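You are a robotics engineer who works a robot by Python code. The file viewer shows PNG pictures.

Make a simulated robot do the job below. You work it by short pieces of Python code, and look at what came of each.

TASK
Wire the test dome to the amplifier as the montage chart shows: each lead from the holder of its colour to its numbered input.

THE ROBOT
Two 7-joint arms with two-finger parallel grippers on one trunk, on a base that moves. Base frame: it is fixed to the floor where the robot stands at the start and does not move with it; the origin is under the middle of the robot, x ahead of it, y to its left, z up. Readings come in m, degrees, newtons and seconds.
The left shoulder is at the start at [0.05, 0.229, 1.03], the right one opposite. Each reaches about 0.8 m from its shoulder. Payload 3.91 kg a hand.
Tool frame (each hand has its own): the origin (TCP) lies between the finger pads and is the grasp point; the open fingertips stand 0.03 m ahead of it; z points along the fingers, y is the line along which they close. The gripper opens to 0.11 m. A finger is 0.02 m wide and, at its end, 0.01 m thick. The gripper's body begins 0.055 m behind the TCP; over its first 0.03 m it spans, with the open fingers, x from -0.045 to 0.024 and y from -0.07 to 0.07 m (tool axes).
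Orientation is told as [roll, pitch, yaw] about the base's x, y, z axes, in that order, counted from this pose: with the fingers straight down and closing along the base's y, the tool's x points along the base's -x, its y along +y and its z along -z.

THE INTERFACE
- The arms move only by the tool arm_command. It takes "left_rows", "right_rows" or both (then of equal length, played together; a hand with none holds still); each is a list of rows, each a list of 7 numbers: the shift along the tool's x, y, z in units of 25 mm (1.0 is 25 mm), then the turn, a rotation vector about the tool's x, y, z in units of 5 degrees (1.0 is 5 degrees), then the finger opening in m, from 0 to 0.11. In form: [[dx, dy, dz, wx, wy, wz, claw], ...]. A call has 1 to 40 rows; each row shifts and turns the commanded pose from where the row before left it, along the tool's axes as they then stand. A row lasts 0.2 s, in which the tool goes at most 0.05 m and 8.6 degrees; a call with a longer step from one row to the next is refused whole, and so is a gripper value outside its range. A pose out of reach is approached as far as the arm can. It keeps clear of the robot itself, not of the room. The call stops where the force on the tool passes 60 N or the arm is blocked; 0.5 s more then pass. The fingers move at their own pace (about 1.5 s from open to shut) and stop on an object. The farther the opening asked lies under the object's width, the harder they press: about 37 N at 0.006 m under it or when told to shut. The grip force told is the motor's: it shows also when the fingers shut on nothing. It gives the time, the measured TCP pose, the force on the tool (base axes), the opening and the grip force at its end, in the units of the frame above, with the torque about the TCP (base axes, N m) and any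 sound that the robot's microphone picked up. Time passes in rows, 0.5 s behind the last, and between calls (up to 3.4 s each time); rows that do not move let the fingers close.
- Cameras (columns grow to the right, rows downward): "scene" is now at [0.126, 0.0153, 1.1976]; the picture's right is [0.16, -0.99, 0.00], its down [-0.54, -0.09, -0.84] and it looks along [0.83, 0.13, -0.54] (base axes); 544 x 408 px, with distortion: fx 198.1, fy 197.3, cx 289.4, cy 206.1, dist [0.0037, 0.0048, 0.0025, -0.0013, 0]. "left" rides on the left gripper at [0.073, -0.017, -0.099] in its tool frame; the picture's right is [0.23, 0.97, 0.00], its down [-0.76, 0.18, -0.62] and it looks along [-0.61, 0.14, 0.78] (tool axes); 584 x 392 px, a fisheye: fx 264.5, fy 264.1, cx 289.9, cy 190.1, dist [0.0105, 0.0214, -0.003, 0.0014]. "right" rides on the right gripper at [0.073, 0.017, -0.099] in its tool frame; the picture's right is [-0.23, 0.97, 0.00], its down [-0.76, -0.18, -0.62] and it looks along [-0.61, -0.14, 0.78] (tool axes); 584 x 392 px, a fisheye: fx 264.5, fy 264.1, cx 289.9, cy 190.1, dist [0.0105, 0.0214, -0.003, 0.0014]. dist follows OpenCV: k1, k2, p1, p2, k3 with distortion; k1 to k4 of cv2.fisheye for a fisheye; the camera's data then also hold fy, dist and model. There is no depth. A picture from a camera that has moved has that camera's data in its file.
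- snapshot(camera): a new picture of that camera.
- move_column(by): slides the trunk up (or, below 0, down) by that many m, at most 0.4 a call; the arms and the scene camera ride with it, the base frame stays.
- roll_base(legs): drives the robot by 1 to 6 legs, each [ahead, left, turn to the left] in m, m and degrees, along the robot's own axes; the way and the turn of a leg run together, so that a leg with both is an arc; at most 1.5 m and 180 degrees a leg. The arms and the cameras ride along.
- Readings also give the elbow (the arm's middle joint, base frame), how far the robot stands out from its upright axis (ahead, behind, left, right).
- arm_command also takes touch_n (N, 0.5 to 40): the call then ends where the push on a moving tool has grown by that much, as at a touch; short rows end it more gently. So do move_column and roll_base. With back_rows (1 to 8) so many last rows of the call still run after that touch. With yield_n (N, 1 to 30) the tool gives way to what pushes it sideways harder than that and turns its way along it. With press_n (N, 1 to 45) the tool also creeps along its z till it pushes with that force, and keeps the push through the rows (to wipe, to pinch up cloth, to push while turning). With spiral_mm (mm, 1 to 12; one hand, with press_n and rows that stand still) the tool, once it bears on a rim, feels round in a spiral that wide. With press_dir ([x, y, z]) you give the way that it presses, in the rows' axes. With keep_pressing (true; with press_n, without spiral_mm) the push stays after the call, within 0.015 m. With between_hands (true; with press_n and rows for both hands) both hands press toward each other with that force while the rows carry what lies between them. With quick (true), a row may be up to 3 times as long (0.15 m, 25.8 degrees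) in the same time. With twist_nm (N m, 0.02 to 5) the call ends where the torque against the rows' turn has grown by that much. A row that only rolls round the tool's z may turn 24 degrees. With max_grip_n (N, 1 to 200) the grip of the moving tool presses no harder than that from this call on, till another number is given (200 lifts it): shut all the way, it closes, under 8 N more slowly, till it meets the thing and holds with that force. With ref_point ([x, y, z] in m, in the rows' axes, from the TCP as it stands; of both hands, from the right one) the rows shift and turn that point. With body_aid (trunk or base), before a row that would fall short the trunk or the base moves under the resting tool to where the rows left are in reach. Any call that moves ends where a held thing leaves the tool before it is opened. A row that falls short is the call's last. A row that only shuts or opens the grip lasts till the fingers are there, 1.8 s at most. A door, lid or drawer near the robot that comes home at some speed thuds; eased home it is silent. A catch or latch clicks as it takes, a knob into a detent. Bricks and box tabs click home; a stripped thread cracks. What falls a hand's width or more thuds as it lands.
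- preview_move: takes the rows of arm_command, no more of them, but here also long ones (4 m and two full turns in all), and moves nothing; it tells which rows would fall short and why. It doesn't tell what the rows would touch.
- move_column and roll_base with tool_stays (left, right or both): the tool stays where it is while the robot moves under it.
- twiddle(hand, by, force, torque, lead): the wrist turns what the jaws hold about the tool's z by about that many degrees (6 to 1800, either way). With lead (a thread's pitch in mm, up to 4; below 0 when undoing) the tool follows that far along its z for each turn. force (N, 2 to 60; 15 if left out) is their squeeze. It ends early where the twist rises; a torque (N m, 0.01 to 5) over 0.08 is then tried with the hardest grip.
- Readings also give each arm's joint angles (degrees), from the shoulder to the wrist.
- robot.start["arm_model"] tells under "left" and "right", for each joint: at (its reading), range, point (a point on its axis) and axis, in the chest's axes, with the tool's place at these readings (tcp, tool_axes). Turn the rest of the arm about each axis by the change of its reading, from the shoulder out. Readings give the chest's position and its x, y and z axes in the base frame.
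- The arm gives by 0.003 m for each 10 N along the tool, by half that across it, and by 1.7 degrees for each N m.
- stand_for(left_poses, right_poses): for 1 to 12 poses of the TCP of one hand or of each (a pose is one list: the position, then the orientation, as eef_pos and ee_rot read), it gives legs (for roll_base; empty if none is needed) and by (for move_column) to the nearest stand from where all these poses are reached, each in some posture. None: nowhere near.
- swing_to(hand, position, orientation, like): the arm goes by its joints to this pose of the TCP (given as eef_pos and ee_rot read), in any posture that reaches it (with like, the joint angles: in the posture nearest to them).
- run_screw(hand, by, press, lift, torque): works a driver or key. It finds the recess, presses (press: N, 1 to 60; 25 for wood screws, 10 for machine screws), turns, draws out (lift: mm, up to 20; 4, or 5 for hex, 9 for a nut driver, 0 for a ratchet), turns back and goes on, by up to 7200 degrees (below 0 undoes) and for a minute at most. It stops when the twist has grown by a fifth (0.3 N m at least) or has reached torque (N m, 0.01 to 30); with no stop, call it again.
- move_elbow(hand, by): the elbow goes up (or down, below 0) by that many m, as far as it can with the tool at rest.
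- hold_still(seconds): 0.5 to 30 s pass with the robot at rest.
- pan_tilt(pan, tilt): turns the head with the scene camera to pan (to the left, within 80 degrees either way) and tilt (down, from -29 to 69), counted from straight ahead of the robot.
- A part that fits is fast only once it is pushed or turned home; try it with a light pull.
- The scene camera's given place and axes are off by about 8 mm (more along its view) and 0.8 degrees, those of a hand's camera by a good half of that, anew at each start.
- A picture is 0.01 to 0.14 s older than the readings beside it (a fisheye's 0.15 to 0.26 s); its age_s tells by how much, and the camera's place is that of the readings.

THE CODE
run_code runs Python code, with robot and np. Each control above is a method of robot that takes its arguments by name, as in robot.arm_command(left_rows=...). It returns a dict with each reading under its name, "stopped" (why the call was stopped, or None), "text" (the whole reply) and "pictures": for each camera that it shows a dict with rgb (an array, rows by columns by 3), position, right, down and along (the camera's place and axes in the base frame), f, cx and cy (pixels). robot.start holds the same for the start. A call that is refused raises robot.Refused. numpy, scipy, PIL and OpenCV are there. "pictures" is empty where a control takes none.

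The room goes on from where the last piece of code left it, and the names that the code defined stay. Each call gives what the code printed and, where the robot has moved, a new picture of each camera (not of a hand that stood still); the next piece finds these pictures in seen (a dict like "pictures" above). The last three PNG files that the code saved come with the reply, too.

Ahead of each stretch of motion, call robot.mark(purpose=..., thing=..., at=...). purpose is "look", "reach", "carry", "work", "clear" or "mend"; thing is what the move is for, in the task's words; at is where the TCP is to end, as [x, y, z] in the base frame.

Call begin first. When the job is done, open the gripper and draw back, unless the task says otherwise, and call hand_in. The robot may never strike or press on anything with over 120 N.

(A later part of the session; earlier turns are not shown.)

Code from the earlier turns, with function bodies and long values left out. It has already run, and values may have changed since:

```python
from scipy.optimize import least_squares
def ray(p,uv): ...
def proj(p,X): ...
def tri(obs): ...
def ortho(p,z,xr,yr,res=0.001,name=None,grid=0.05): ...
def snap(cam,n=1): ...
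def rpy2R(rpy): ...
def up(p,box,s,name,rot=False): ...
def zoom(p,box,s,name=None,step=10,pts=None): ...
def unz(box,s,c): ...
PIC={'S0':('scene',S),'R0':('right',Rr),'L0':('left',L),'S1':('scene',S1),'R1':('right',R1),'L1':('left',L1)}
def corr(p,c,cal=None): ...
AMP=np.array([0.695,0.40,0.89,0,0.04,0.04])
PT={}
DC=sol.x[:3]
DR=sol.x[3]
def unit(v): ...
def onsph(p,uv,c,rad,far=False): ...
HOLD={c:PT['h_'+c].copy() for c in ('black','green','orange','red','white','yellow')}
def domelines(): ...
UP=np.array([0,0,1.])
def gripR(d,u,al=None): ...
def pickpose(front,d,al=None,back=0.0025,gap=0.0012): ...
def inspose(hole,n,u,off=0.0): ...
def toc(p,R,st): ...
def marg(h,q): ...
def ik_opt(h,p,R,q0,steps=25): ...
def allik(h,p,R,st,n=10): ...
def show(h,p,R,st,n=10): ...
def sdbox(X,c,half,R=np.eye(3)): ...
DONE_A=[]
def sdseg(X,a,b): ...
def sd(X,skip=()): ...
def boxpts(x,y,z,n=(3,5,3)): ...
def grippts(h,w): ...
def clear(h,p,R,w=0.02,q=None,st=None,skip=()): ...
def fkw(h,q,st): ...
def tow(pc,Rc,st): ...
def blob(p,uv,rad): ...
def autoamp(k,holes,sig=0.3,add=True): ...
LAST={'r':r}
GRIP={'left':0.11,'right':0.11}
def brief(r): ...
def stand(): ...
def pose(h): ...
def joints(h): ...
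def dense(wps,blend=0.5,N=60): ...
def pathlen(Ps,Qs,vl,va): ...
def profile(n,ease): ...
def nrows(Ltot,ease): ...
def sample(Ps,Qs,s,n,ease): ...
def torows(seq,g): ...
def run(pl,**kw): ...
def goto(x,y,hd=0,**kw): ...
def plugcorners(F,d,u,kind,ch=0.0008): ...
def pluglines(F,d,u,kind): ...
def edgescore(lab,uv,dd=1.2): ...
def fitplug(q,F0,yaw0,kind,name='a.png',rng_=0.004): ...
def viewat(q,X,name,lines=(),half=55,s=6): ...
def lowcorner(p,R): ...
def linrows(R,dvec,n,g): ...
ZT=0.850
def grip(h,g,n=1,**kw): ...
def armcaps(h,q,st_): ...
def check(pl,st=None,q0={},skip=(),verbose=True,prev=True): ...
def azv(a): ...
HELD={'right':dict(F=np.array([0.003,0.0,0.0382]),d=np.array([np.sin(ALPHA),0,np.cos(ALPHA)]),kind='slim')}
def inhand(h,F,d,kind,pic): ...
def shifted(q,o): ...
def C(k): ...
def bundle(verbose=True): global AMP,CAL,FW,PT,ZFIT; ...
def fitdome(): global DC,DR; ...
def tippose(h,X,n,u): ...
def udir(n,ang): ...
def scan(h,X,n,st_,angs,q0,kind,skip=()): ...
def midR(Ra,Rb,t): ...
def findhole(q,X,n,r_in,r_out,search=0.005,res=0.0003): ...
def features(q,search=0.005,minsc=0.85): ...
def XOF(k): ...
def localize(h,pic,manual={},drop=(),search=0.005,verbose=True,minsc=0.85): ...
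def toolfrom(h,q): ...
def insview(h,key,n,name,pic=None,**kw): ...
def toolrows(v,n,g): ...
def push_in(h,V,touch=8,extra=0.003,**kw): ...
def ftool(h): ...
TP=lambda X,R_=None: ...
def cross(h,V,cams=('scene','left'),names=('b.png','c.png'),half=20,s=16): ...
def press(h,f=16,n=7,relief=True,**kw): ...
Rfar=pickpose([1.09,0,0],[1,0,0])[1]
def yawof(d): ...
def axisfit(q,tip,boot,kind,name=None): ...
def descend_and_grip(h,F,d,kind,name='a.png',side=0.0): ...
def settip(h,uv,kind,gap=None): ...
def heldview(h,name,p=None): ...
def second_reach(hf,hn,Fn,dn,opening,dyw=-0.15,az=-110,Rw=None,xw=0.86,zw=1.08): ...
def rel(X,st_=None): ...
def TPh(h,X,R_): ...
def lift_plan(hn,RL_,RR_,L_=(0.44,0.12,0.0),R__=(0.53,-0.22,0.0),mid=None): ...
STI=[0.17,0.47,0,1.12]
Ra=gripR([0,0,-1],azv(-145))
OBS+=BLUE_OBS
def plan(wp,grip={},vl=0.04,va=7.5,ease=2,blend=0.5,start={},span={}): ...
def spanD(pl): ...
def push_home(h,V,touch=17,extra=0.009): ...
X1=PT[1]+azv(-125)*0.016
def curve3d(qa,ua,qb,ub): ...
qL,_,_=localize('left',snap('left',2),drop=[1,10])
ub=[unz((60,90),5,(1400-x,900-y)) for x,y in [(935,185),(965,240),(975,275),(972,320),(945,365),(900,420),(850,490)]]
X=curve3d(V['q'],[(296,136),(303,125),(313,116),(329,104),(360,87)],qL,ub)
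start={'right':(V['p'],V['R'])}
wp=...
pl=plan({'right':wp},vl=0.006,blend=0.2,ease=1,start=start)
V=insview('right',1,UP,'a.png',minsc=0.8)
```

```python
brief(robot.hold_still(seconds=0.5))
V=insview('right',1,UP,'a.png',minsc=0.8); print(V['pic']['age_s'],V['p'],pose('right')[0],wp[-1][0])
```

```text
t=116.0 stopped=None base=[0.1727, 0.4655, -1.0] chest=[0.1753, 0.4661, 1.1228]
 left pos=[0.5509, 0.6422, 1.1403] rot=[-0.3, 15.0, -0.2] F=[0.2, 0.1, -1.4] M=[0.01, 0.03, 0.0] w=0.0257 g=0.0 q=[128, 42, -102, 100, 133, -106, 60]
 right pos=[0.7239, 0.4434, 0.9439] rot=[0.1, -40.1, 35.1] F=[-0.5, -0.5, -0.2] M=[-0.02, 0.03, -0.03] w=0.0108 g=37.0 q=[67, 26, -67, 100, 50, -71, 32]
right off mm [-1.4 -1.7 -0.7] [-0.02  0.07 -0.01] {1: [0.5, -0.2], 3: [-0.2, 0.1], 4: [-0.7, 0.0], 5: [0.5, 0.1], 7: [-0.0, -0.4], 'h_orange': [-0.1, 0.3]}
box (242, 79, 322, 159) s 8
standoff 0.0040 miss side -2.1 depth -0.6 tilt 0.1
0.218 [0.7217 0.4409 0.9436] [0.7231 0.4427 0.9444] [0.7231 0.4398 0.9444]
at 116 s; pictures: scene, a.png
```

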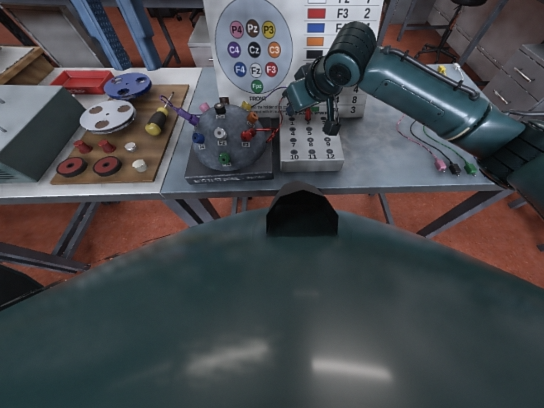

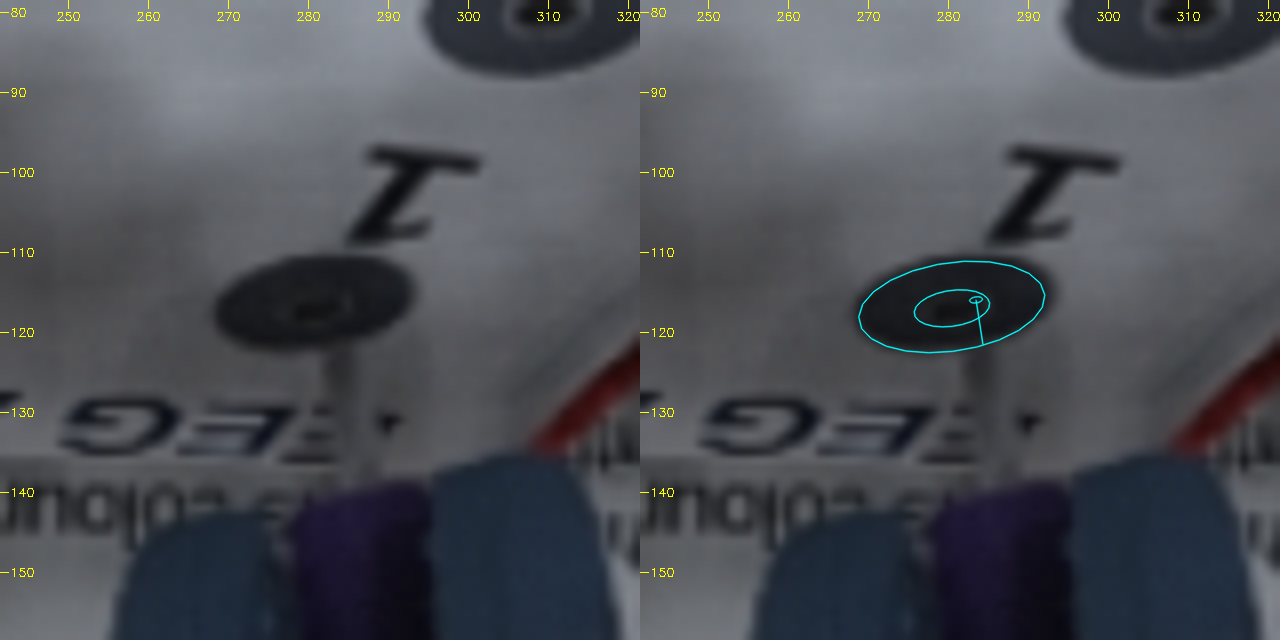

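```python
def settle(pl,n=2):
    for k,v in pl['rows'].items(): v+= [[0,0,0,0,0,0,v[-1][6]]]*n
    return pl
V['miss'][1]=-0.0017
robot.mark(purpose="work",thing="purple lead's plug into input 1",at=TPh('right',PT[1]-[0,0,0.014],Ra)[0].round(3).tolist())
r=push_home('right',V)
V2=insview('right',1,UP,'a.png',drop=[1])
```

```text
t=120.1 stopped=None base=[0.1727, 0.4655, -1.0] chest=[0.1738, 0.4637, 1.1235]
 left pos=[0.5502, 0.6402, 1.14] rot=[-0.3, 14.9, -0.2] F=[0.3, -0.5, 0.2] M=[0.01, 0.0, -0.02] w=0.0257 g=0.0 q=[128, 42, -102, 100, 133, -106, 60]
 right pos=[0.7253, 0.442, 0.9261] rot=[0.0, -41.0, 35.3] F=[-2.3, -0.3, 15.1] M=[0.12, -0.04, -0.01] w=0.0108 g=37.2 q=[65, 26, -68, 99, 48, -67, 32]
  >right joints allow a turn about the tool's z of: [190.0, -260.0]
  >heard: snap
force along pin 15.1 side 1.1 depth 1.8
right off mm [-1.6 -1.3 -1.7] [ 0.02  0.12 -0.05] {3: [-0.1, -0.2], 'h_orange': [0.0, 0.0]}
box (245, 91, 325, 171) s 8
standoff -0.0140 miss side 0.2 depth 0.4 tilt 0.9
at 120 s; pictures: scene, right, a.png
```

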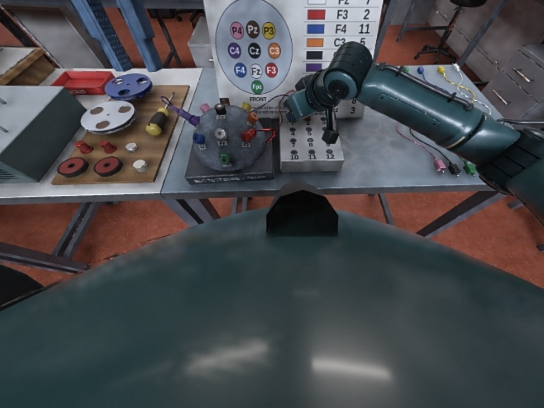

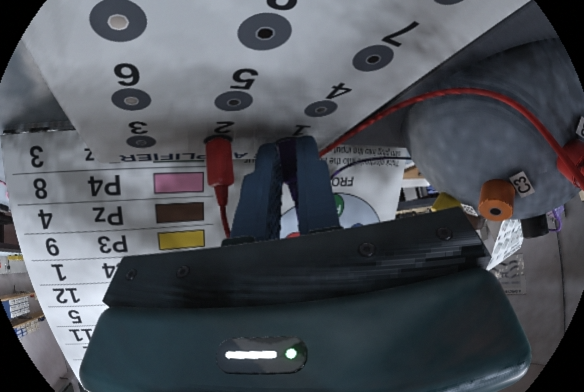

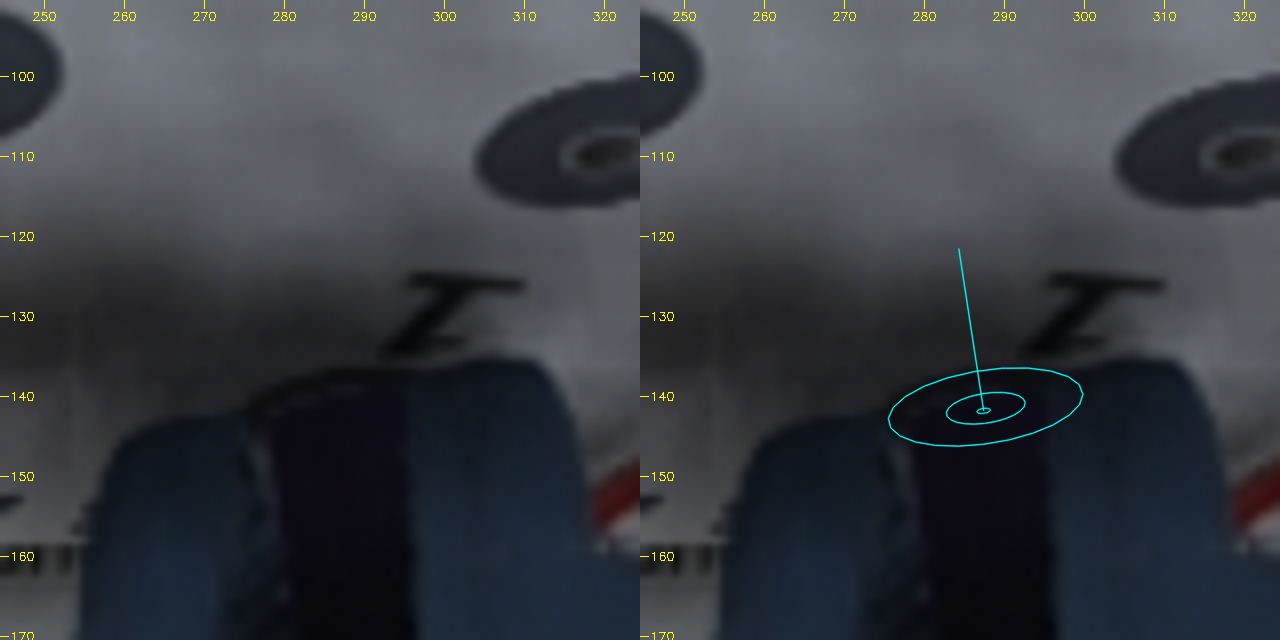

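```python
DONE_A.append(1)
def release(h,g):
    r=LAST['r']; R=rpy2R(r[h+'_ee_rot']); f=R.T@np.array(r[h+'_contact_force']); fa=-f@HELD[h]['d']; rows=[]
    if fa>6: rows+=toolrows(-HELD[h]['d']*(fa-2)*0.00028,1,0.0)
    rows+=[[0,0,0,0,0,0,g]]; GRIP[h]=g
    return brief(robot.arm_command(**{h+'_rows':rows}))
robot.mark(purpose="clear",thing="purple lead's plug",at=[0.8,0.28,1.12])
r=release('right',0.024)
p,R=pose('right'); pe=np.array([0.81,0.28,1.12])
pl=plan({'right':[(p-R[:,2]*0.065,R),(np.array([0.70,0.32,1.09]),midR(R,Rfar,0.3)),(pe,Rfar)]},vl=0.035,va=8)
check(pl)
r=run(pl)
up(snap('scene',2),(160,50,360,185),7,'c.png')
```

```text
t=120.9 stopped=None base=[0.1728, 0.4654, -1.0] chest=[0.1762, 0.4639, 1.124]
 left pos=[0.5499, 0.6409, 1.1399] rot=[-0.3, 14.9, -0.2] F=[-0.6, 0.3, -0.3] M=[0.01, 0.05, 0.0] w=0.0257 g=0.0 q=[128, 42, -102, 100, 133, -106, 60]
 right pos=[0.726, 0.4397, 0.9245] rot=[-0.4, -40.8, 35.3] F=[0.6, -3.8, 7.3] M=[0.01, -0.08, -0.08] w=0.0229 g=0.0 q=[65, 27, -68, 99, 48, -67, 32]
  >right joints allow a turn about the tool's z of: [190.0, -260.0]
right rows 24 marg 34 err 0.000 q [ 104.   38.  -88.   90.   61.  -70. -123.] {'fing': (0.002, 'a1', 0), 'body': (0.059, 'a2', 0), 'cam': (0.046, 'amp', 0), 'arm': (0.103, 'amp', 0)}
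arm-arm 0.175 at 3
preview: every row is in reach
t=126.1 stopped=None base=[0.1727, 0.4655, -1.0] chest=[0.1765, 0.4644, 1.1246]
 left pos=[0.5503, 0.6411, 1.1397] rot=[-0.3, 15.0, -0.2] F=[-0.3, -0.7, -0.1] M=[0.02, 0.0, -0.02] w=0.0257 g=0.0 q=[127, 42, -102, 100, 133, -106, 60]
 right pos=[0.8099, 0.2843, 1.1161] rot=[0.3, 49.0, -179.5] F=[0.5, 0.0, 0.3] M=[-0.02, -0.01, 0.04] w=0.0239 g=0.1 q=[99, 37, -82, 90, 58, -73, -126]
  >right joints allow a turn about the tool's z of: [360.0, -50.0]
at 126 s; pictures: scene, right, c.png
```

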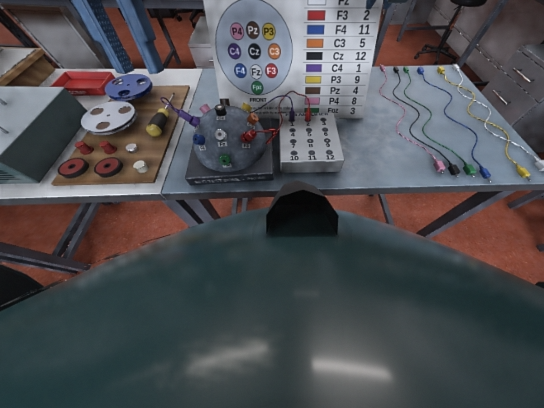

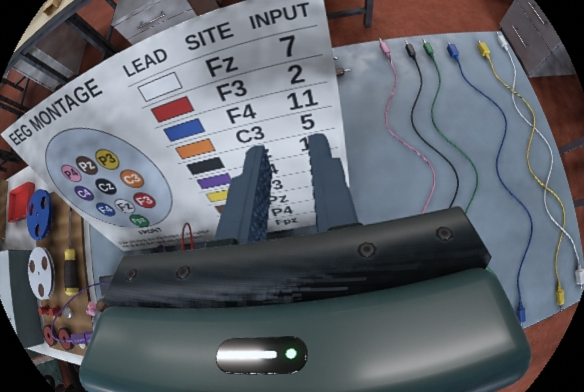

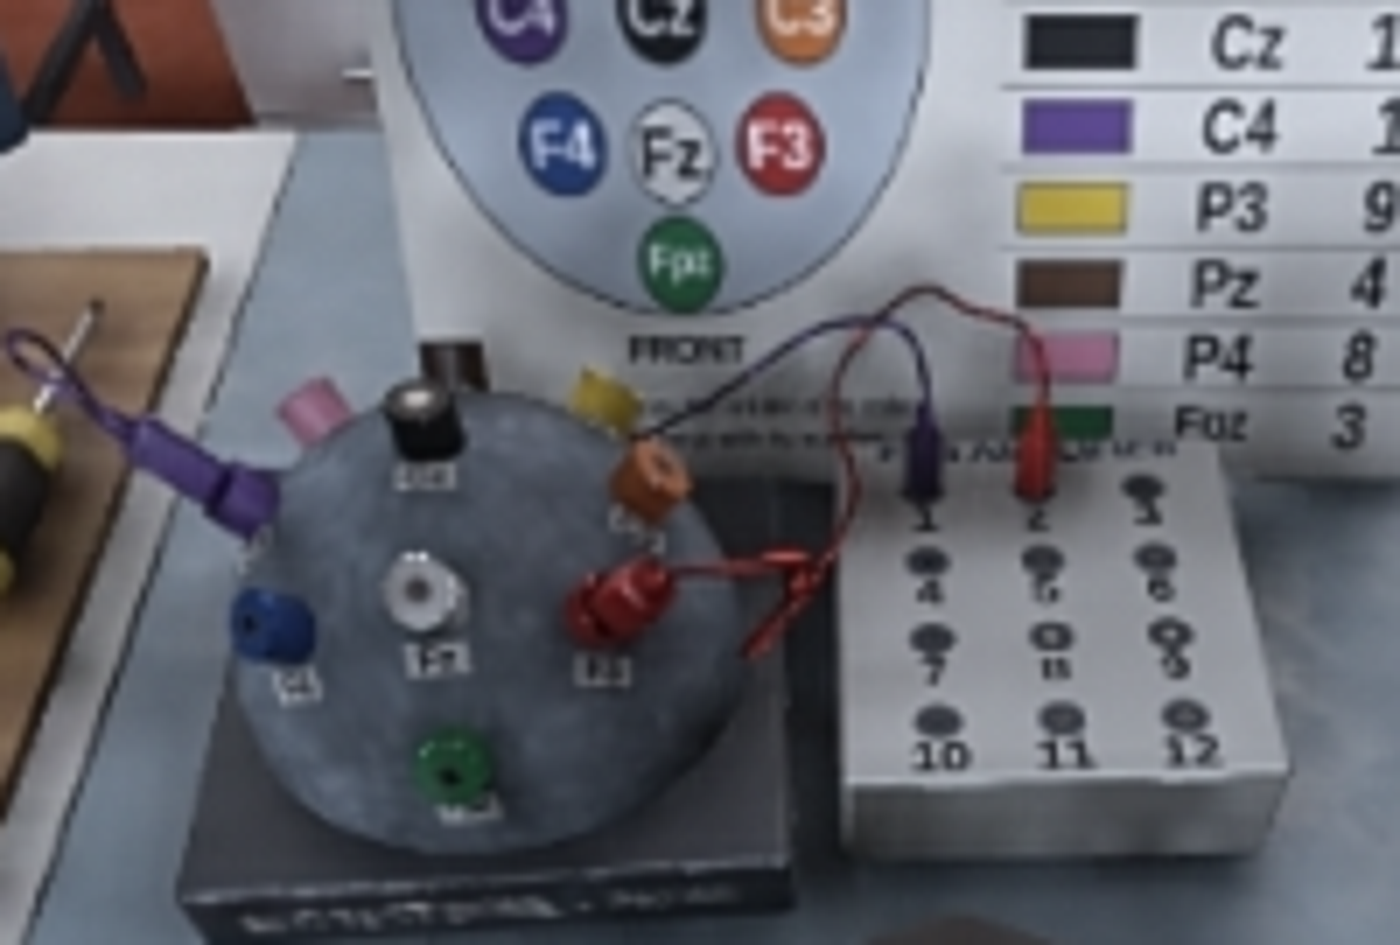

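```python
def first_reach(h,F,d,opening,xy,label,kind):
    pg,Rg=pickpose(F,d); sg=-1 if h=='right' else 1
    robot.mark(purpose="reach",thing=label,at=pg.round(3).tolist())
    r=goto(xy[0],xy[1],xy[2] if len(xy)>2 else 0)
    if r['stopped']: return
    p,R=pose(h)
    pl=plan({h:[(pg+np.array([-0.03,0.3*(p[1]-pg[1]),0.09]),Rg),(pg+np.array([-0.003,0,0.028]),Rg)]},grip={h:opening},vl=0.035)
    check(pl); r=run(settle(pl,1))
    pic=snap(h,2); return (pic,)+fitplug(corr(pic,h),F,yawof(d),kind)
Ff,df=fitplug(C('R3'),PT['f_pink']+[0.012,0,0],3,'slim',None)
pic,Ff,df=first_reach('right',Ff,df,0.024,(0.30,0.18),"pink lead's slim plug",'slim')
```

```text
plug front [1.1055 0.1141 0.8555] yaw 7.8 score 19.1 shift mm [0.8 2.5]
t=129.2 stopped=None base=[0.3069, 0.1815, 0.3] chest=[0.3066, 0.1803, 1.1258]
 left pos=[0.6786, 0.3615, 1.1407] rot=[-0.3, 14.9, 0.6] F=[0.0, -0.1, 1.0] M=[-0.03, -0.01, -0.03] w=0.0257 g=0.0 q=[127, 42, -102, 100, 133, -106, 60]
 right pos=[0.944, 0.0075, 1.1164] rot=[0.3, 49.1, -178.7] F=[1.0, -0.3, -0.4] M=[0.0, -0.02, 0.01] w=0.0239 g=0.0 q=[99, 37, -82, 90, 58, -73, -126]
right rows 10 marg 26 err 0.000 q [  80.    3.  -91.   34.   56.  -38. -140.] {'fing': (0.029, 'table', 9), 'body': (0.057, 'table', 9), 'cam': (0.145, 'chart', 8), 'arm': (0.093, 'chart', 9)}
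arm-arm 0.234 at 2
preview: every row is in reach
t=131.6 stopped=None base=[0.307, 0.1812, 0.3] chest=[0.307, 0.1798, 1.1258]
 left pos=[0.6803, 0.3619, 1.1398] rot=[-0.3, 14.9, 0.6] F=[-0.1, 0.1, 0.8] M=[0.03, 0.0, -0.01] w=0.0257 g=0.1 q=[127, 42, -102, 100, 133, -106, 60]
 right pos=[1.0678, 0.1113, 0.9041] rot=[-0.1, 49.8, -172.1] F=[-0.1, 0.3, -0.2] M=[0.02, -0.04, -0.02] w=0.0239 g=0.0 q=[79, 4, -86, 37, 51, -40, -140]
  >right joints allow a turn about the tool's z of: [350.0, -40.0]
plug front [1.1053 0.1104 0.8555] yaw -1.7 score 18.9 shift mm [-0.2 -3.7]
box (244, 109, 354, 219) s 6
at 132 s; pictures: scene, right, left, a.png
```

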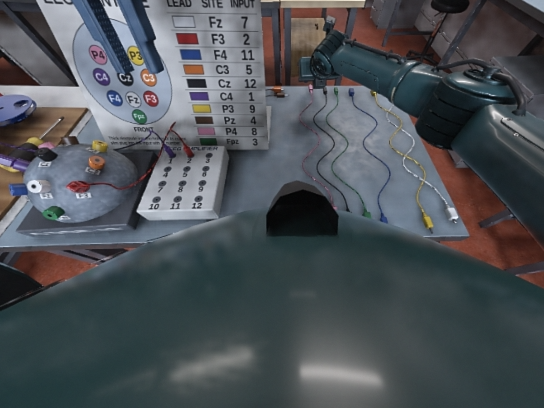

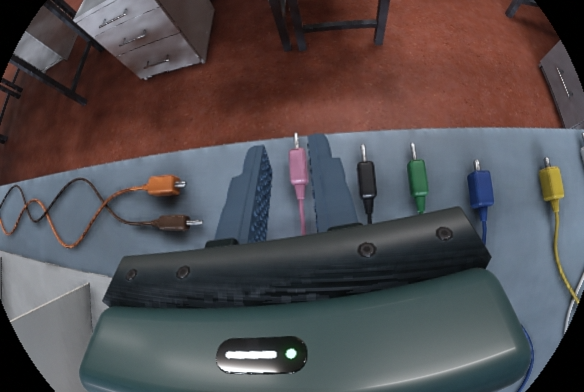

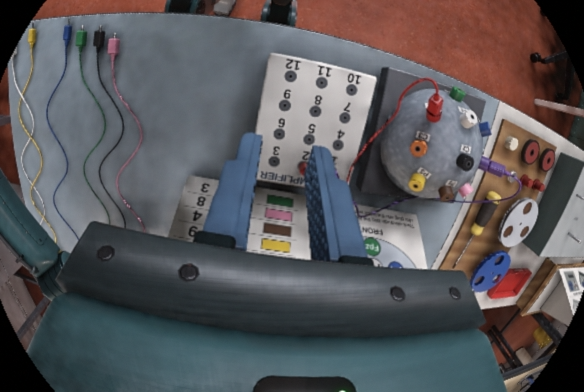

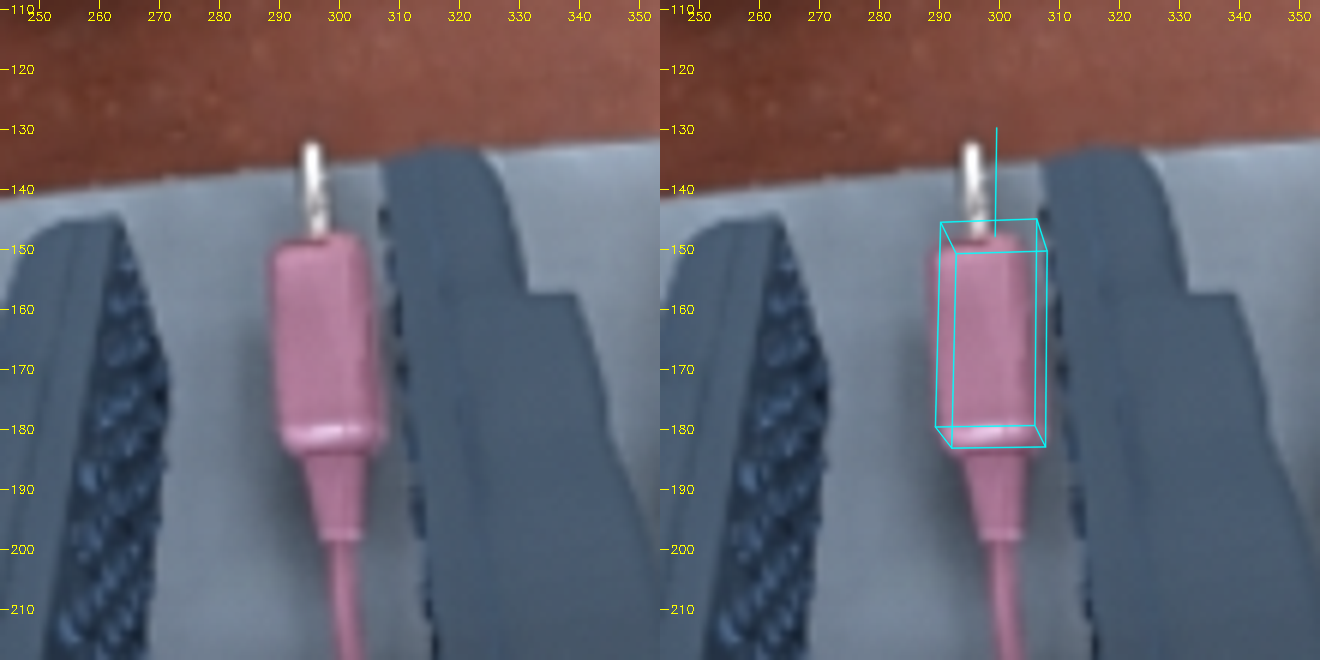

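```python
PIC['R11']=('right',pic)
Ff,df=axisfit(corr(pic,'right'),(295.3,131.8),(300.3,198.7),'slim')
descend_and_grip('right',Ff,df,'slim')
ortho(C('R11'),ZT+0.006,(1.03,1.13),(-0.2,0.27),0.0003,'b.png',grid=0.02);
ortho(C('L3'),ZT+0.007,(0.555,0.66),(-0.2,0.2),0.0003,'c.png',grid=0.02);
```

```text
plug front [1.1038 0.1123 0.8555] yaw 3.4 len 0.0486
t=134.8 stopped=None base=[0.307, 0.1812, 0.3] chest=[0.307, 0.1798, 1.1258]
 left pos=[0.6802, 0.362, 1.1398] rot=[-0.3, 14.9, 0.6] F=[0.5, 0.6, -0.1] M=[0.01, -0.01, 0.02] w=0.0257 g=0.1 q=[127, 42, -102, 100, 133, -106, 60]
 right pos=[1.0748, 0.1119, 0.8759] rot=[-0.1, 50.3, -176.9] F=[-0.8, 0.0, 0.7] M=[0.0, 0.02, 0.0] w=0.0239 g=0.1 q=[77, -2, -86, 25, 48, -37, -137]
  >right joints allow a turn about the tool's z of: [330.0, -40.0]
  >a touch in row 11; it went on from row 15
low corner z 0.8498
t=135.8 stopped=None base=[0.307, 0.1812, 0.3] chest=[0.307, 0.1798, 1.1258]
 left pos=[0.6803, 0.362, 1.1398] rot=[-0.3, 14.9, 0.6] F=[0.4, 0.5, 0.3] M=[-0.01, 0.01, 0.01] w=0.0257 g=0.0 q=[127, 42, -102, 100, 133, -106, 60]
 right pos=[1.0747, 0.112, 0.8759] rot=[-0.1, 50.3, -176.9] F=[-0.2, -0.1, 0.2] M=[-0.02, -0.05, -0.01] w=0.0109 g=36.2 q=[77, -2, -86, 25, 48, -37, -137]
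  >right joints allow a turn about the tool's z of: [330.0, -40.0]
right tip [ 0.0116 -0.0001  0.0511] front [ 0.0026 -0.0001  0.0403]
at 136 s; pictures: scene, right, a.png, b.png, c.png
```

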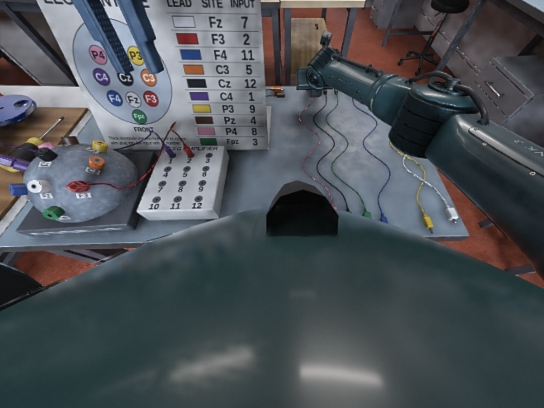

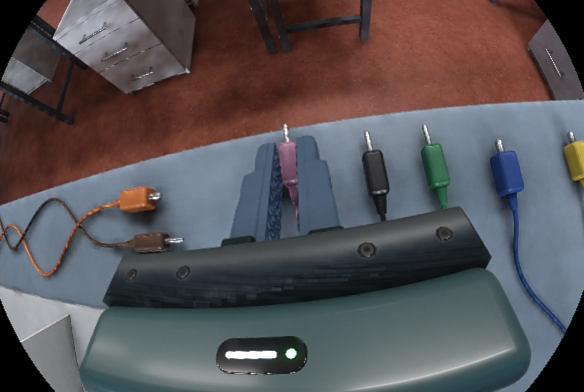

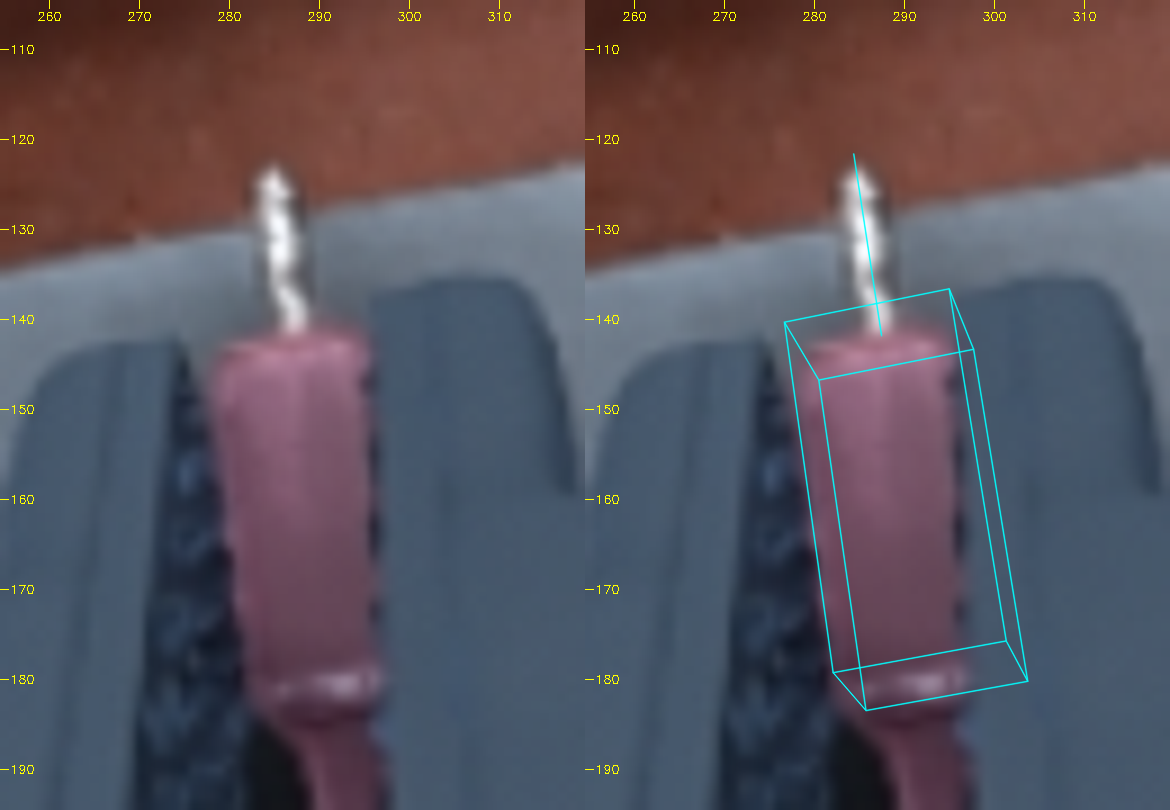

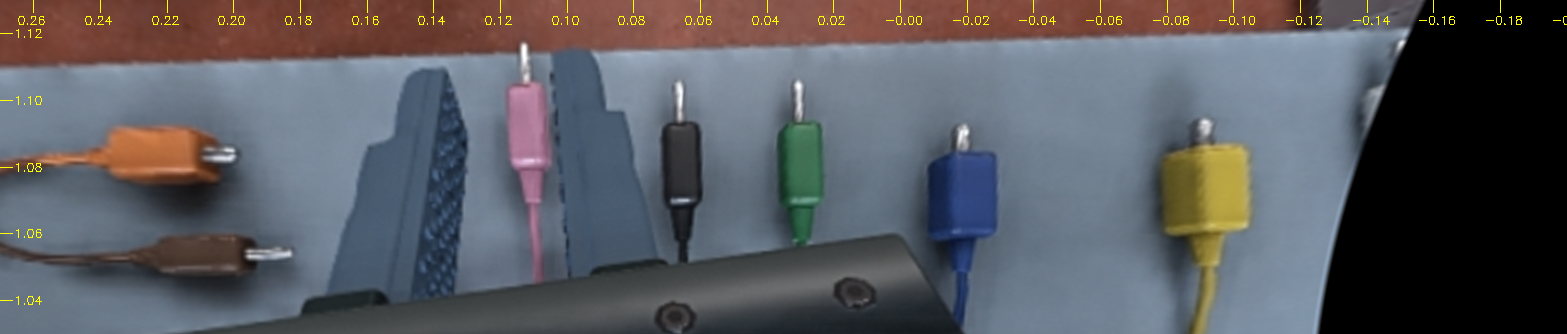

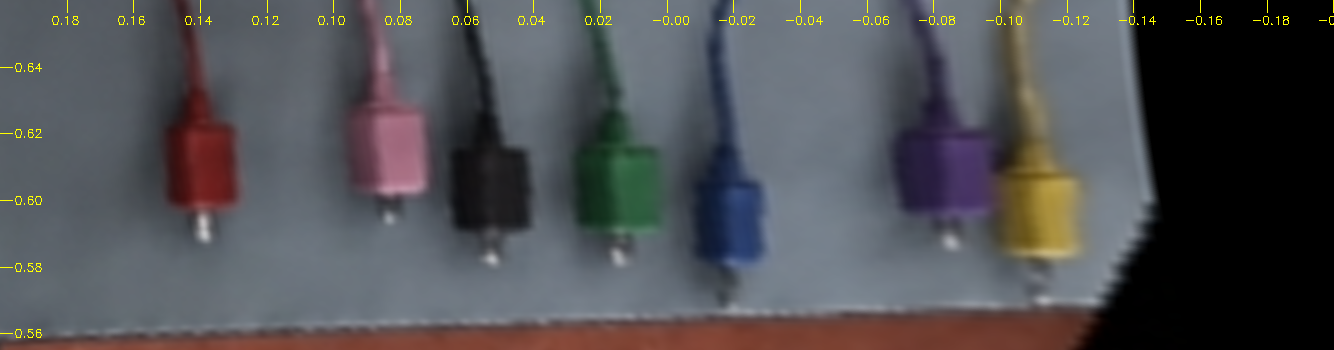

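```python
settip('right',(284.7,123.3),'slim')
pickpose.__defaults__=(None,0.0033,0.0012)
FAR={'black':([1.092,0.066],2),'green':([1.092,0.030],2),'blue':([1.083,-0.020],0),'yellow':([1.084,-0.094],2),'white':([1.104,-0.161],2)}
NEAR={'pink':([0.601,0.083],183),'black':([0.590,0.052],182),'green':([0.590,0.014],183),'blue':([0.580,-0.02],183),'yellow':([0.580,-0.113],183),'white':([0.599,-0.171],183)}
def FD(e): return np.array([e[0][0],e[0][1],ZT+0.006]),azv(e[1])
def closeup(h,F,d,name='a.png'):
    pic=snap(h,2); q=corr(pic,h); u=proj(q,F-d*0.012); box=(int(u[0]-45),int(u[1]-50),int(u[0]+45),int(u[1]+50)); zoom(q,box,10,name); return pic
Fn,dn=FD(NEAR['pink'])
pl,pn=second_reach('right','left',Fn,dn,0.024,dyw=-0.18)
check(pl)
robot.mark(purpose="reach",thing="pink lead's electrode",at=pn.round(3).tolist())
r=run(settle(pl,1)); pic=closeup('left',Fn,dn)
```

```text
right tip [ 0.0107 -0.      0.0501] front [ 0.0017 -0.      0.0393]
right rows 24 marg 24 err 0.000 q [ 87.  54. -67.  80. 112. -80. -42.] {'fing': (0.01, 'table', 0), 'body': (0.037, 'table', 0), 'cam': (0.129, 'chart', 2), 'arm': (0.082, 'chart', 1)}
left rows 24 marg 9 err 0.000 q [  78.   -5.  -91.   64.  127. -100.   74.] {'fing': (0.029, 'table', 23), 'body': (0.057, 'table', 23), 'cam': (0.156, 'table', 23), 'arm': (0.103, 'table', 23)}
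arm-arm 0.105 at 22
preview: every row is in reach
t=141.0 stopped=None base=[0.307, 0.1812, 0.3] chest=[0.3055, 0.1788, 1.1248]
 left pos=[0.6347, 0.0833, 0.9064] rot=[0.2, 49.8, 2.9] F=[0.3, 0.3, 0.1] M=[0.0, 0.0, 0.0] w=0.0238 g=0.0 q=[87, -6, -106, 64, 142, -92, 67]
 right pos=[0.8601, -0.0682, 1.08] rot=[0.0, -39.9, 70.0] F=[-0.1, -0.7, -0.5] M=[-0.04, 0.01, 0.04] w=0.0109 g=37.1 q=[76, 50, -48, 81, 102, -88, -39]
  >left joints allow a turn about the tool's z of: [250.0, -110.0]
  >right joints allow a turn about the tool's z of: [210.0, -130.0]
at 141 s; pictures: scene, right, left, a.png
```

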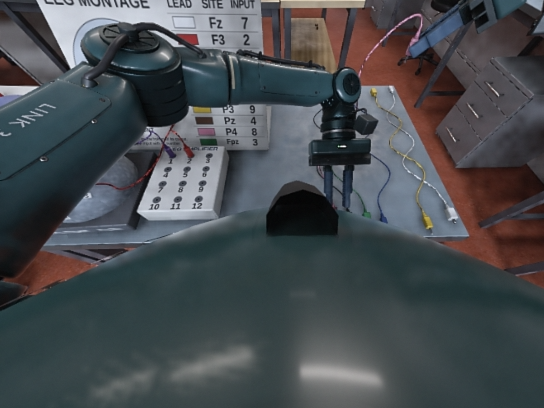

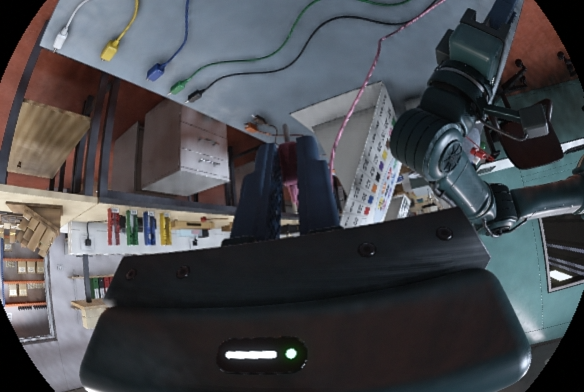

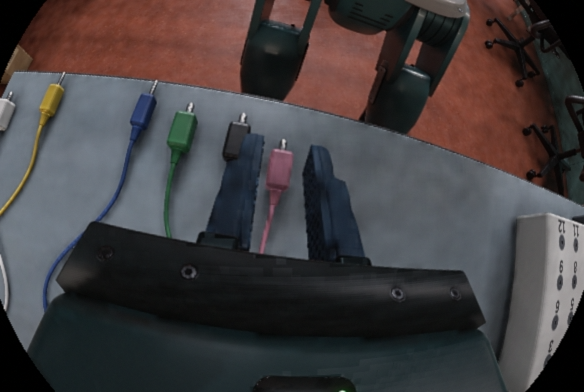

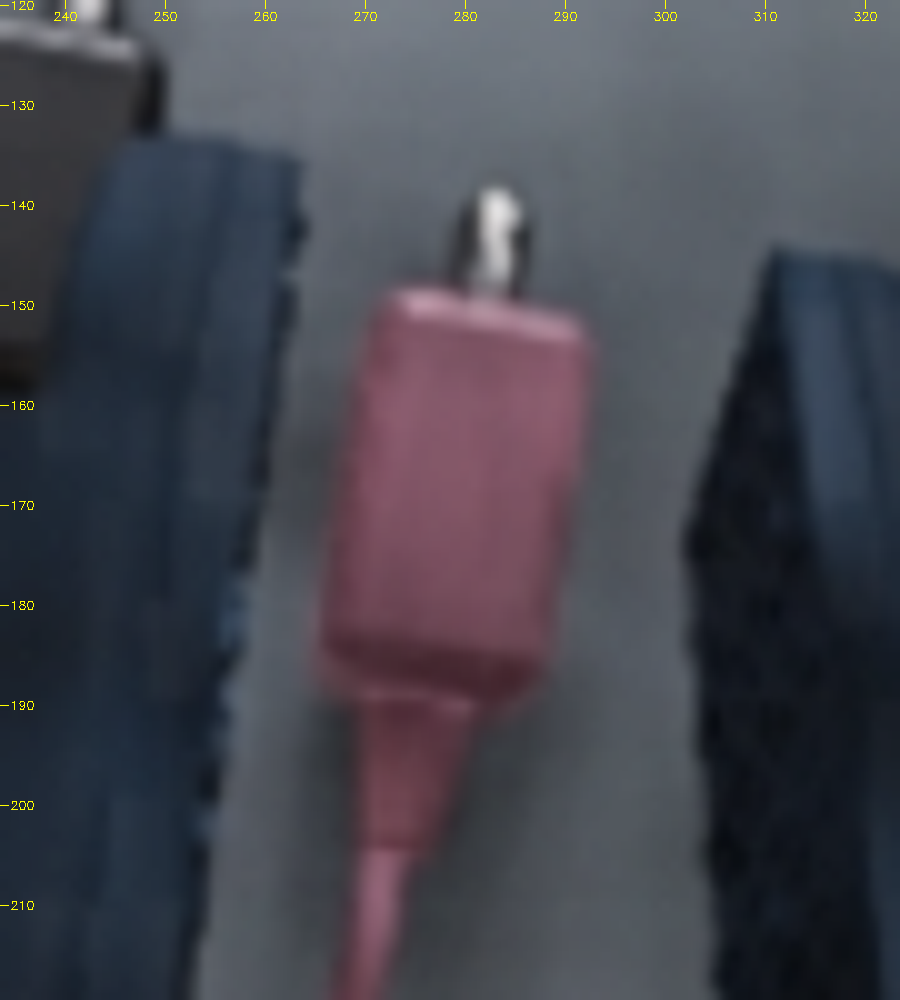

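```python
Fn,dn=axisfit(corr(pic,'left'),(283.3,138),(272.8,204.5),'thick')
descend_and_grip('left',Fn,dn,'thick',side=-0.001)
bundle(False); fitdome(); print(HOLD,AMP)
n=unit(HOLD['pink']-DC)
scan('left',HOLD['pink'],n,STI,range(-140,21,20),[100,50,-90,105,80,-80,100.],'thick',('hpink',))
scan('right',PT[8],UP,STI,(-110,-130,-150),[62,32,-63,76,97,-70,-57.],'slim')
```

```text
plug front [0.6001 0.0818 0.857 ] yaw -177.3 len 0.0455
t=144.8 stopped=None base=[0.307, 0.1812, 0.3] chest=[0.3069, 0.1785, 1.1258]
 left pos=[0.6328, 0.0865, 0.8792] rot=[-0.1, 50.0, 3.0] F=[0.6, 0.3, -0.1] M=[-0.02, -0.01, -0.01] w=0.0238 g=0.0 q=[85, -6, -108, 63, 140, -91, 65]
 right pos=[0.8603, -0.0682, 1.0799] rot=[0.0, -39.9, 70.3] F=[-0.2, -0.3, -0.5] M=[-0.01, 0.03, 0.0] w=0.0109 g=37.2 q=[76, 50, -48, 81, 102, -89, -39]
  >left joints allow a turn about the tool's z of: [250.0, -120.0]
  >a touch in row 12; it went on from row 15
low corner z 0.8519
t=145.5 stopped=None base=[0.307, 0.1812, 0.3] chest=[0.3069, 0.1785, 1.1258]
 left pos=[0.633, 0.0872, 0.8781] rot=[-0.1, 50.0, 3.0] F=[0.2, 0.7, 0.0] M=[0.0, 0.01, 0.0] w=0.0138 g=37.7 q=[85, -6, -108, 64, 140, -91, 65]
 right pos=[0.8603, -0.0682, 1.0799] rot=[0.0, -39.9, 70.3] F=[0.0, 0.4, 1.0] M=[0.03, -0.02, 0.01] w=0.0109 g=36.8 q=[76, 50, -48, 81, 102, -89, -39]
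  >left joints allow a turn about the tool's z of: [250.0, -120.0]
left tip [ 0.0099 -0.      0.0466] front [ 0.0035 -0.      0.0389]
[0.6649 0.606  0.8795 0.1036] [-0.0005 -0.0004  0.0003  0.0003 -0.     -0.0001 -0.      0.0007 -0.0005 -0.0005]
{'black': array([0.6647, 0.6053, 0.9826]), 'green': array([0.5715, 0.5987, 0.9228]), 'orange': array([0.6696, 0.5372, 0.9573]), 'red': array([0.6149, 0.5476, 0.9496]), 'white': array([0.6048, 0.601 , 0.9638]), 'yellow': array([0.7199, 0.5581, 0.953 ]), 'blue': array([0.6068, 0.6548, 0.95  ]), 'purple': array([0.6586, 0.6731, 0.9591]), 'pink': array([0.7117, 0.6598, 0.9546]), 'brown': array([0.7216, 0.6094, 0.9661])} [0.6842 0.4098 0.8931 0.0294 0.04   0.0421]
-140 q [  65.   30.  -44.   36.  128. -109.  -67.] m6 wrist [0.77 0.87 1.01] cam [0.71 0.81 0.93] {'fing': (0.017, 'dome'), 'body': (0.022, 'side'), 'cam': (-0.001, 'side'), 'arm': (0.048, 'side')}
-120 q [ 56.  39. -38.  60. 124. -93. -41.] m22 wrist [0.73 0.87 1.03] cam [0.67 0.81 0.96] {'fing': (0.017, 'dome'), 'body': (0.033, 'side'), 'cam': (0.026, 'side'), 'arm': (0.061, 'side')}
-100 q [ 53.  45. -36.  76. 115. -82. -17.] m33 wrist [0.7  0.86 1.07] cam [0.64 0.79 0.99] {'fing': (0.017, 'dome'), 'body': (0.041, 'side'), 'cam': (0.06, 'side'), 'arm': (0.081, 'side')}
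-80 q [ 58.  52. -45.  86. 108. -74.   9.] m41 wrist [0.67 0.83 1.1 ] cam [0.62 0.76 1.03] {'fing': (0.017, 'dome'), 'body': (0.038, 'hpurple'), 'cam': (0.067, 'hpurple'), 'arm': (0.086, 'hpurple')}
-60 q [ 72.  54. -62.  92. 102. -71.  35.] m44 wrist [0.66 0.79 1.13] cam [0.61 0.72 1.06] {'fing': (0.017, 'dome'), 'body': (0.038, 'hpurple'), 'cam': (0.066, 'hpurple'), 'arm': (0.084, 'hpurple')}
-40 q [ 86.  51. -77.  92.  98. -76.  58.] m39 wrist [0.67 0.75 1.16] cam [0.62 0.68 1.08] {'fing': (0.017, 'dome'), 'body': (0.039, 'hpurple'), 'cam': (0.074, 'hpurple'), 'arm': (0.09, 'hpurple')}
-20 q [ 96.  43. -89.  86.  99. -83.  77.] m32 wrist [0.69 0.71 1.18] cam [0.65 0.64 1.09] {'fing': (0.017, 'dome'), 'body': (0.045, 'hpurple'), 'cam': (0.091, 'hpurple'), 'arm': (0.101, 'hpurple')}
0 q [102.  34. -99.  75. 104. -91.  90.] m24 wrist [0.72 0.67 1.18] cam [0.68 0.6  1.1 ] {'fing': (0.017, 'dome'), 'body': (0.058, 'hpurple'), 'cam': (0.104, 'hblack'), 'arm': (0.115, 'hpurple')}
20 q [ 104.   22. -106.   59.  110. -101.   99.] m14 wrist [0.76 0.65 1.18] cam [0.73 0.58 1.09] {'fing': (0.017, 'dome'), 'body': (0.072, 'hpurple'), 'cam': (0.107, 'hblack'), 'arm': (0.127, 'hbrown')}
-110 q [ 64.  45. -66. 106.  84. -61. -16.] m38 wrist [0.61 0.27 1.07] cam [0.6  0.28 0.95] {'fing': (0.001, 'amp'), 'body': (0.057, 'amp'), 'cam': (0.069, 'amp'), 'arm': (0.101, 'amp')}
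-130 q [ 66.  46. -71. 116.  63. -60.  19.] m28 wrist [0.57 0.3  1.07] cam [0.56 0.31 0.95] {'fing': (0.001, 'amp'), 'body': (0.057, 'amp'), 'cam': (0.064, 'amp'), 'arm': (0.097, 'amp')}
-150 q [ 72.  42. -80. 121.  47. -69.  52.] m23 wrist [0.54 0.34 1.07] cam [0.53 0.35 0.95] {'fing': (0.001, 'amp'), 'body': (0.057, 'amp'), 'cam': (0.068, 'amp'), 'arm': (0.099, 'amp')}
at 146 s; pictures: scene, left, a.png
```

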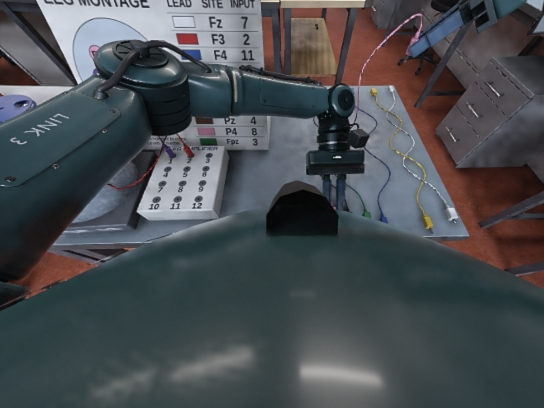

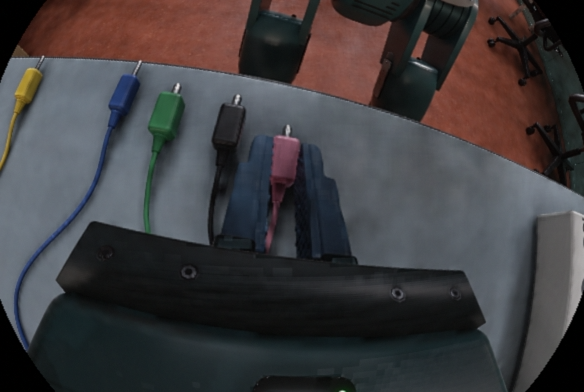

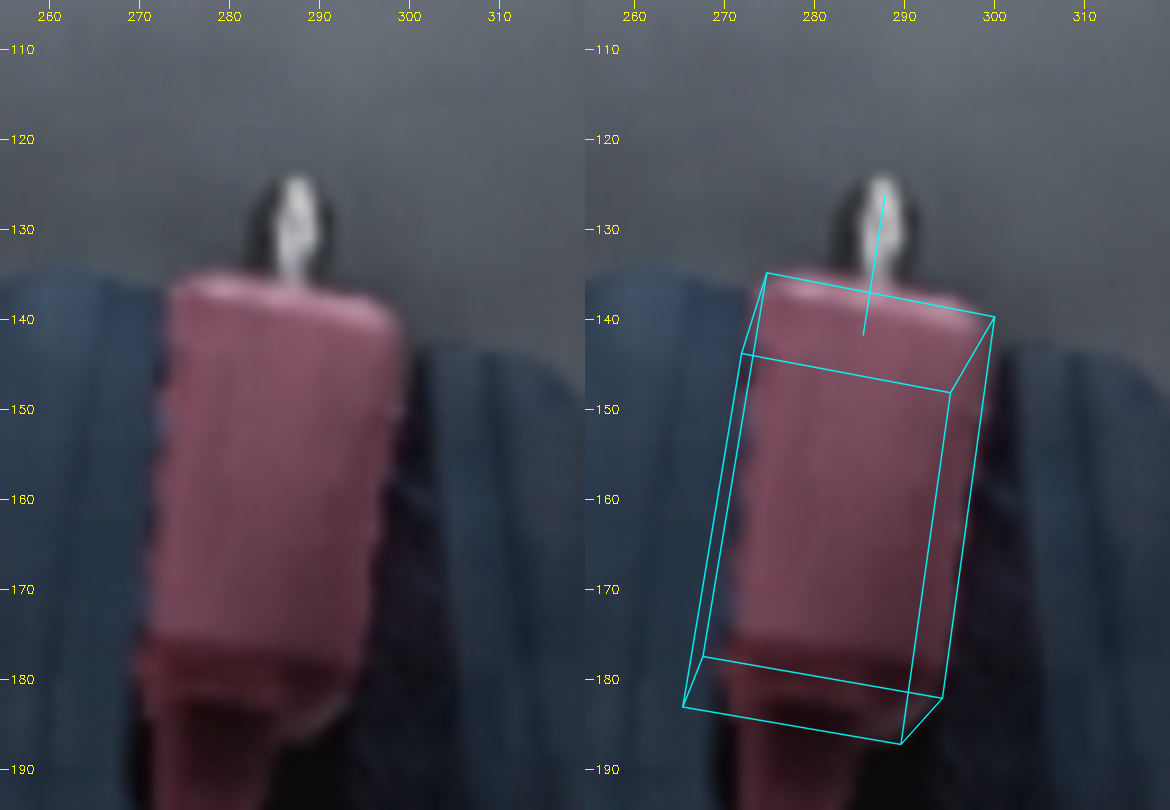

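```python
settip('left',(287.6,124),'thick')
def fitdome():
    global DC,DR
    cs=['black','green','orange','red','white','yellow']; H=np.array([PT['h_'+c] for c in cs])
    sol=least_squares(lambda x:np.linalg.norm(H-x[:3],axis=1)-x[3],[0.666,0.601,0.875,0.105]); DC=sol.x[:3]; DR=sol.x[3]; print(sol.x,sol.fun)
    for c in cs: HOLD[c]=PT['h_'+c].copy()
    for c in ('pink','brown'): HOLD[c]=DC+unit(PT['m_'+c]-DC)*DR
    for c in ('blue','purple'): HOLD[c]=np.mean([onsph(C(o[0]),o[2],DC,DR) for o in OBS if o[1]=='h_'+c],0)
fitdome(); print(HOLD)
n=unit(HOLD['pink']-DC); u=udir(n,-15); RLi=gripR(-n,u); Ra=gripR([0,0,-1],azv(-125))
STI=[0.19,0.47,0,1.12]
pl=lift_plan('left',RLi,Ra,L_=(0.47,0.13,0.0),R__=(0.53,-0.17,0.0))
e=check(pl); spanD(pl)
pre=tippose('left',HOLD['pink']+n*0.008,n,u)
robot.mark(purpose="carry",thing="pink lead's electrode to holder P4",at=pre[0].round(3).tolist())
r=run(pl)
if not r['stopped']: r=goto(*STI[:3])
```

```text
left tip [ 0.0107 -0.0002  0.0476] front [ 0.0043 -0.0002  0.0399]
[0.6644 0.6045 0.8803 0.1024] [-0.0001 -0.0001 -0.     -0.      0.0002  0.0001]
{'black': array([0.6647, 0.6053, 0.9826]), 'green': array([0.5715, 0.5987, 0.9228]), 'orange': array([0.6696, 0.5372, 0.9573]), 'red': array([0.6149, 0.5476, 0.9496]), 'white': array([0.6048, 0.601 , 0.9638]), 'yellow': array([0.7199, 0.5581, 0.953 ]), 'blue': array([0.6072, 0.6552, 0.9486]), 'purple': array([0.6606, 0.6743, 0.9553]), 'pink': array([0.7111, 0.6591, 0.9534]), 'brown': array([0.7212, 0.6095, 0.9655])}
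turn [ 25.8184 -48.1065 -28.0982]
left rows 17 marg 14 err 0.000 q [122.  36. -93.  85. 118. -97.  91.] {'fing': (0.012, 'table', 0), 'body': (0.039, 'table', 0), 'cam': (0.139, 'table', 0), 'arm': (0.085, 'table', 0)}
right rows 17 marg 30 err 0.000 q [101.  53. -70.  94. 106. -78.  -8.] {'fing': (0.205, 'table', 0), 'body': (0.261, 'table', 0), 'cam': (0.242, 'table', 0), 'arm': (0.215, 'table', 0)}
arm-arm 0.090 at 2
preview: every row is in reach
plug distance [0.35 0.35 0.34 0.32 0.31 0.3  0.29 0.28 0.28 0.27 0.27 0.27 0.27 0.28 0.29 0.3  0.31 0.31]
t=149.2 stopped=None base=[0.307, 0.1812, 0.3] chest=[0.3061, 0.179, 1.1277]
 left pos=[0.7812, 0.3244, 1.1689] rot=[-10.4, 3.5, 37.7] F=[-0.4, -0.6, 0.0] M=[-0.01, 0.0, 0.02] w=0.0138 g=37.1 q=[127, 35, -102, 86, 123, -92, 89]
 right pos=[0.8251, -0.0105, 1.1708] rot=[0.0, -40.2, 55.2] F=[0.5, 0.1, -0.8] M=[0.0, 0.02, 0.01] w=0.0109 g=37.0 q=[86, 47, -48, 94, 96, -89, -7]
  >left joints allow a turn about the tool's z of: [270.0, -100.0]
  >right joints allow a turn about the tool's z of: [180.0, -160.0]
t=152.2 stopped=None base=[0.1932, 0.469, -0.1] chest=[0.193, 0.4687, 1.127]
 left pos=[0.6673, 0.6105, 1.1683] rot=[-10.5, 3.5, 37.2] F=[-0.7, -0.3, -0.2] M=[0.01, 0.03, 0.02] w=0.0138 g=36.6 q=[127, 35, -102, 86, 123, -92, 89]
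 right pos=[0.7081, 0.2764, 1.1701] rot=[0.0, -40.2, 54.8] F=[0.2, -0.3, -0.1] M=[0.01, 0.03, 0.01] w=0.0109 g=36.7 q=[86, 47, -48, 94, 96, -89, -7]
at 152 s; pictures: scene, right, left
```

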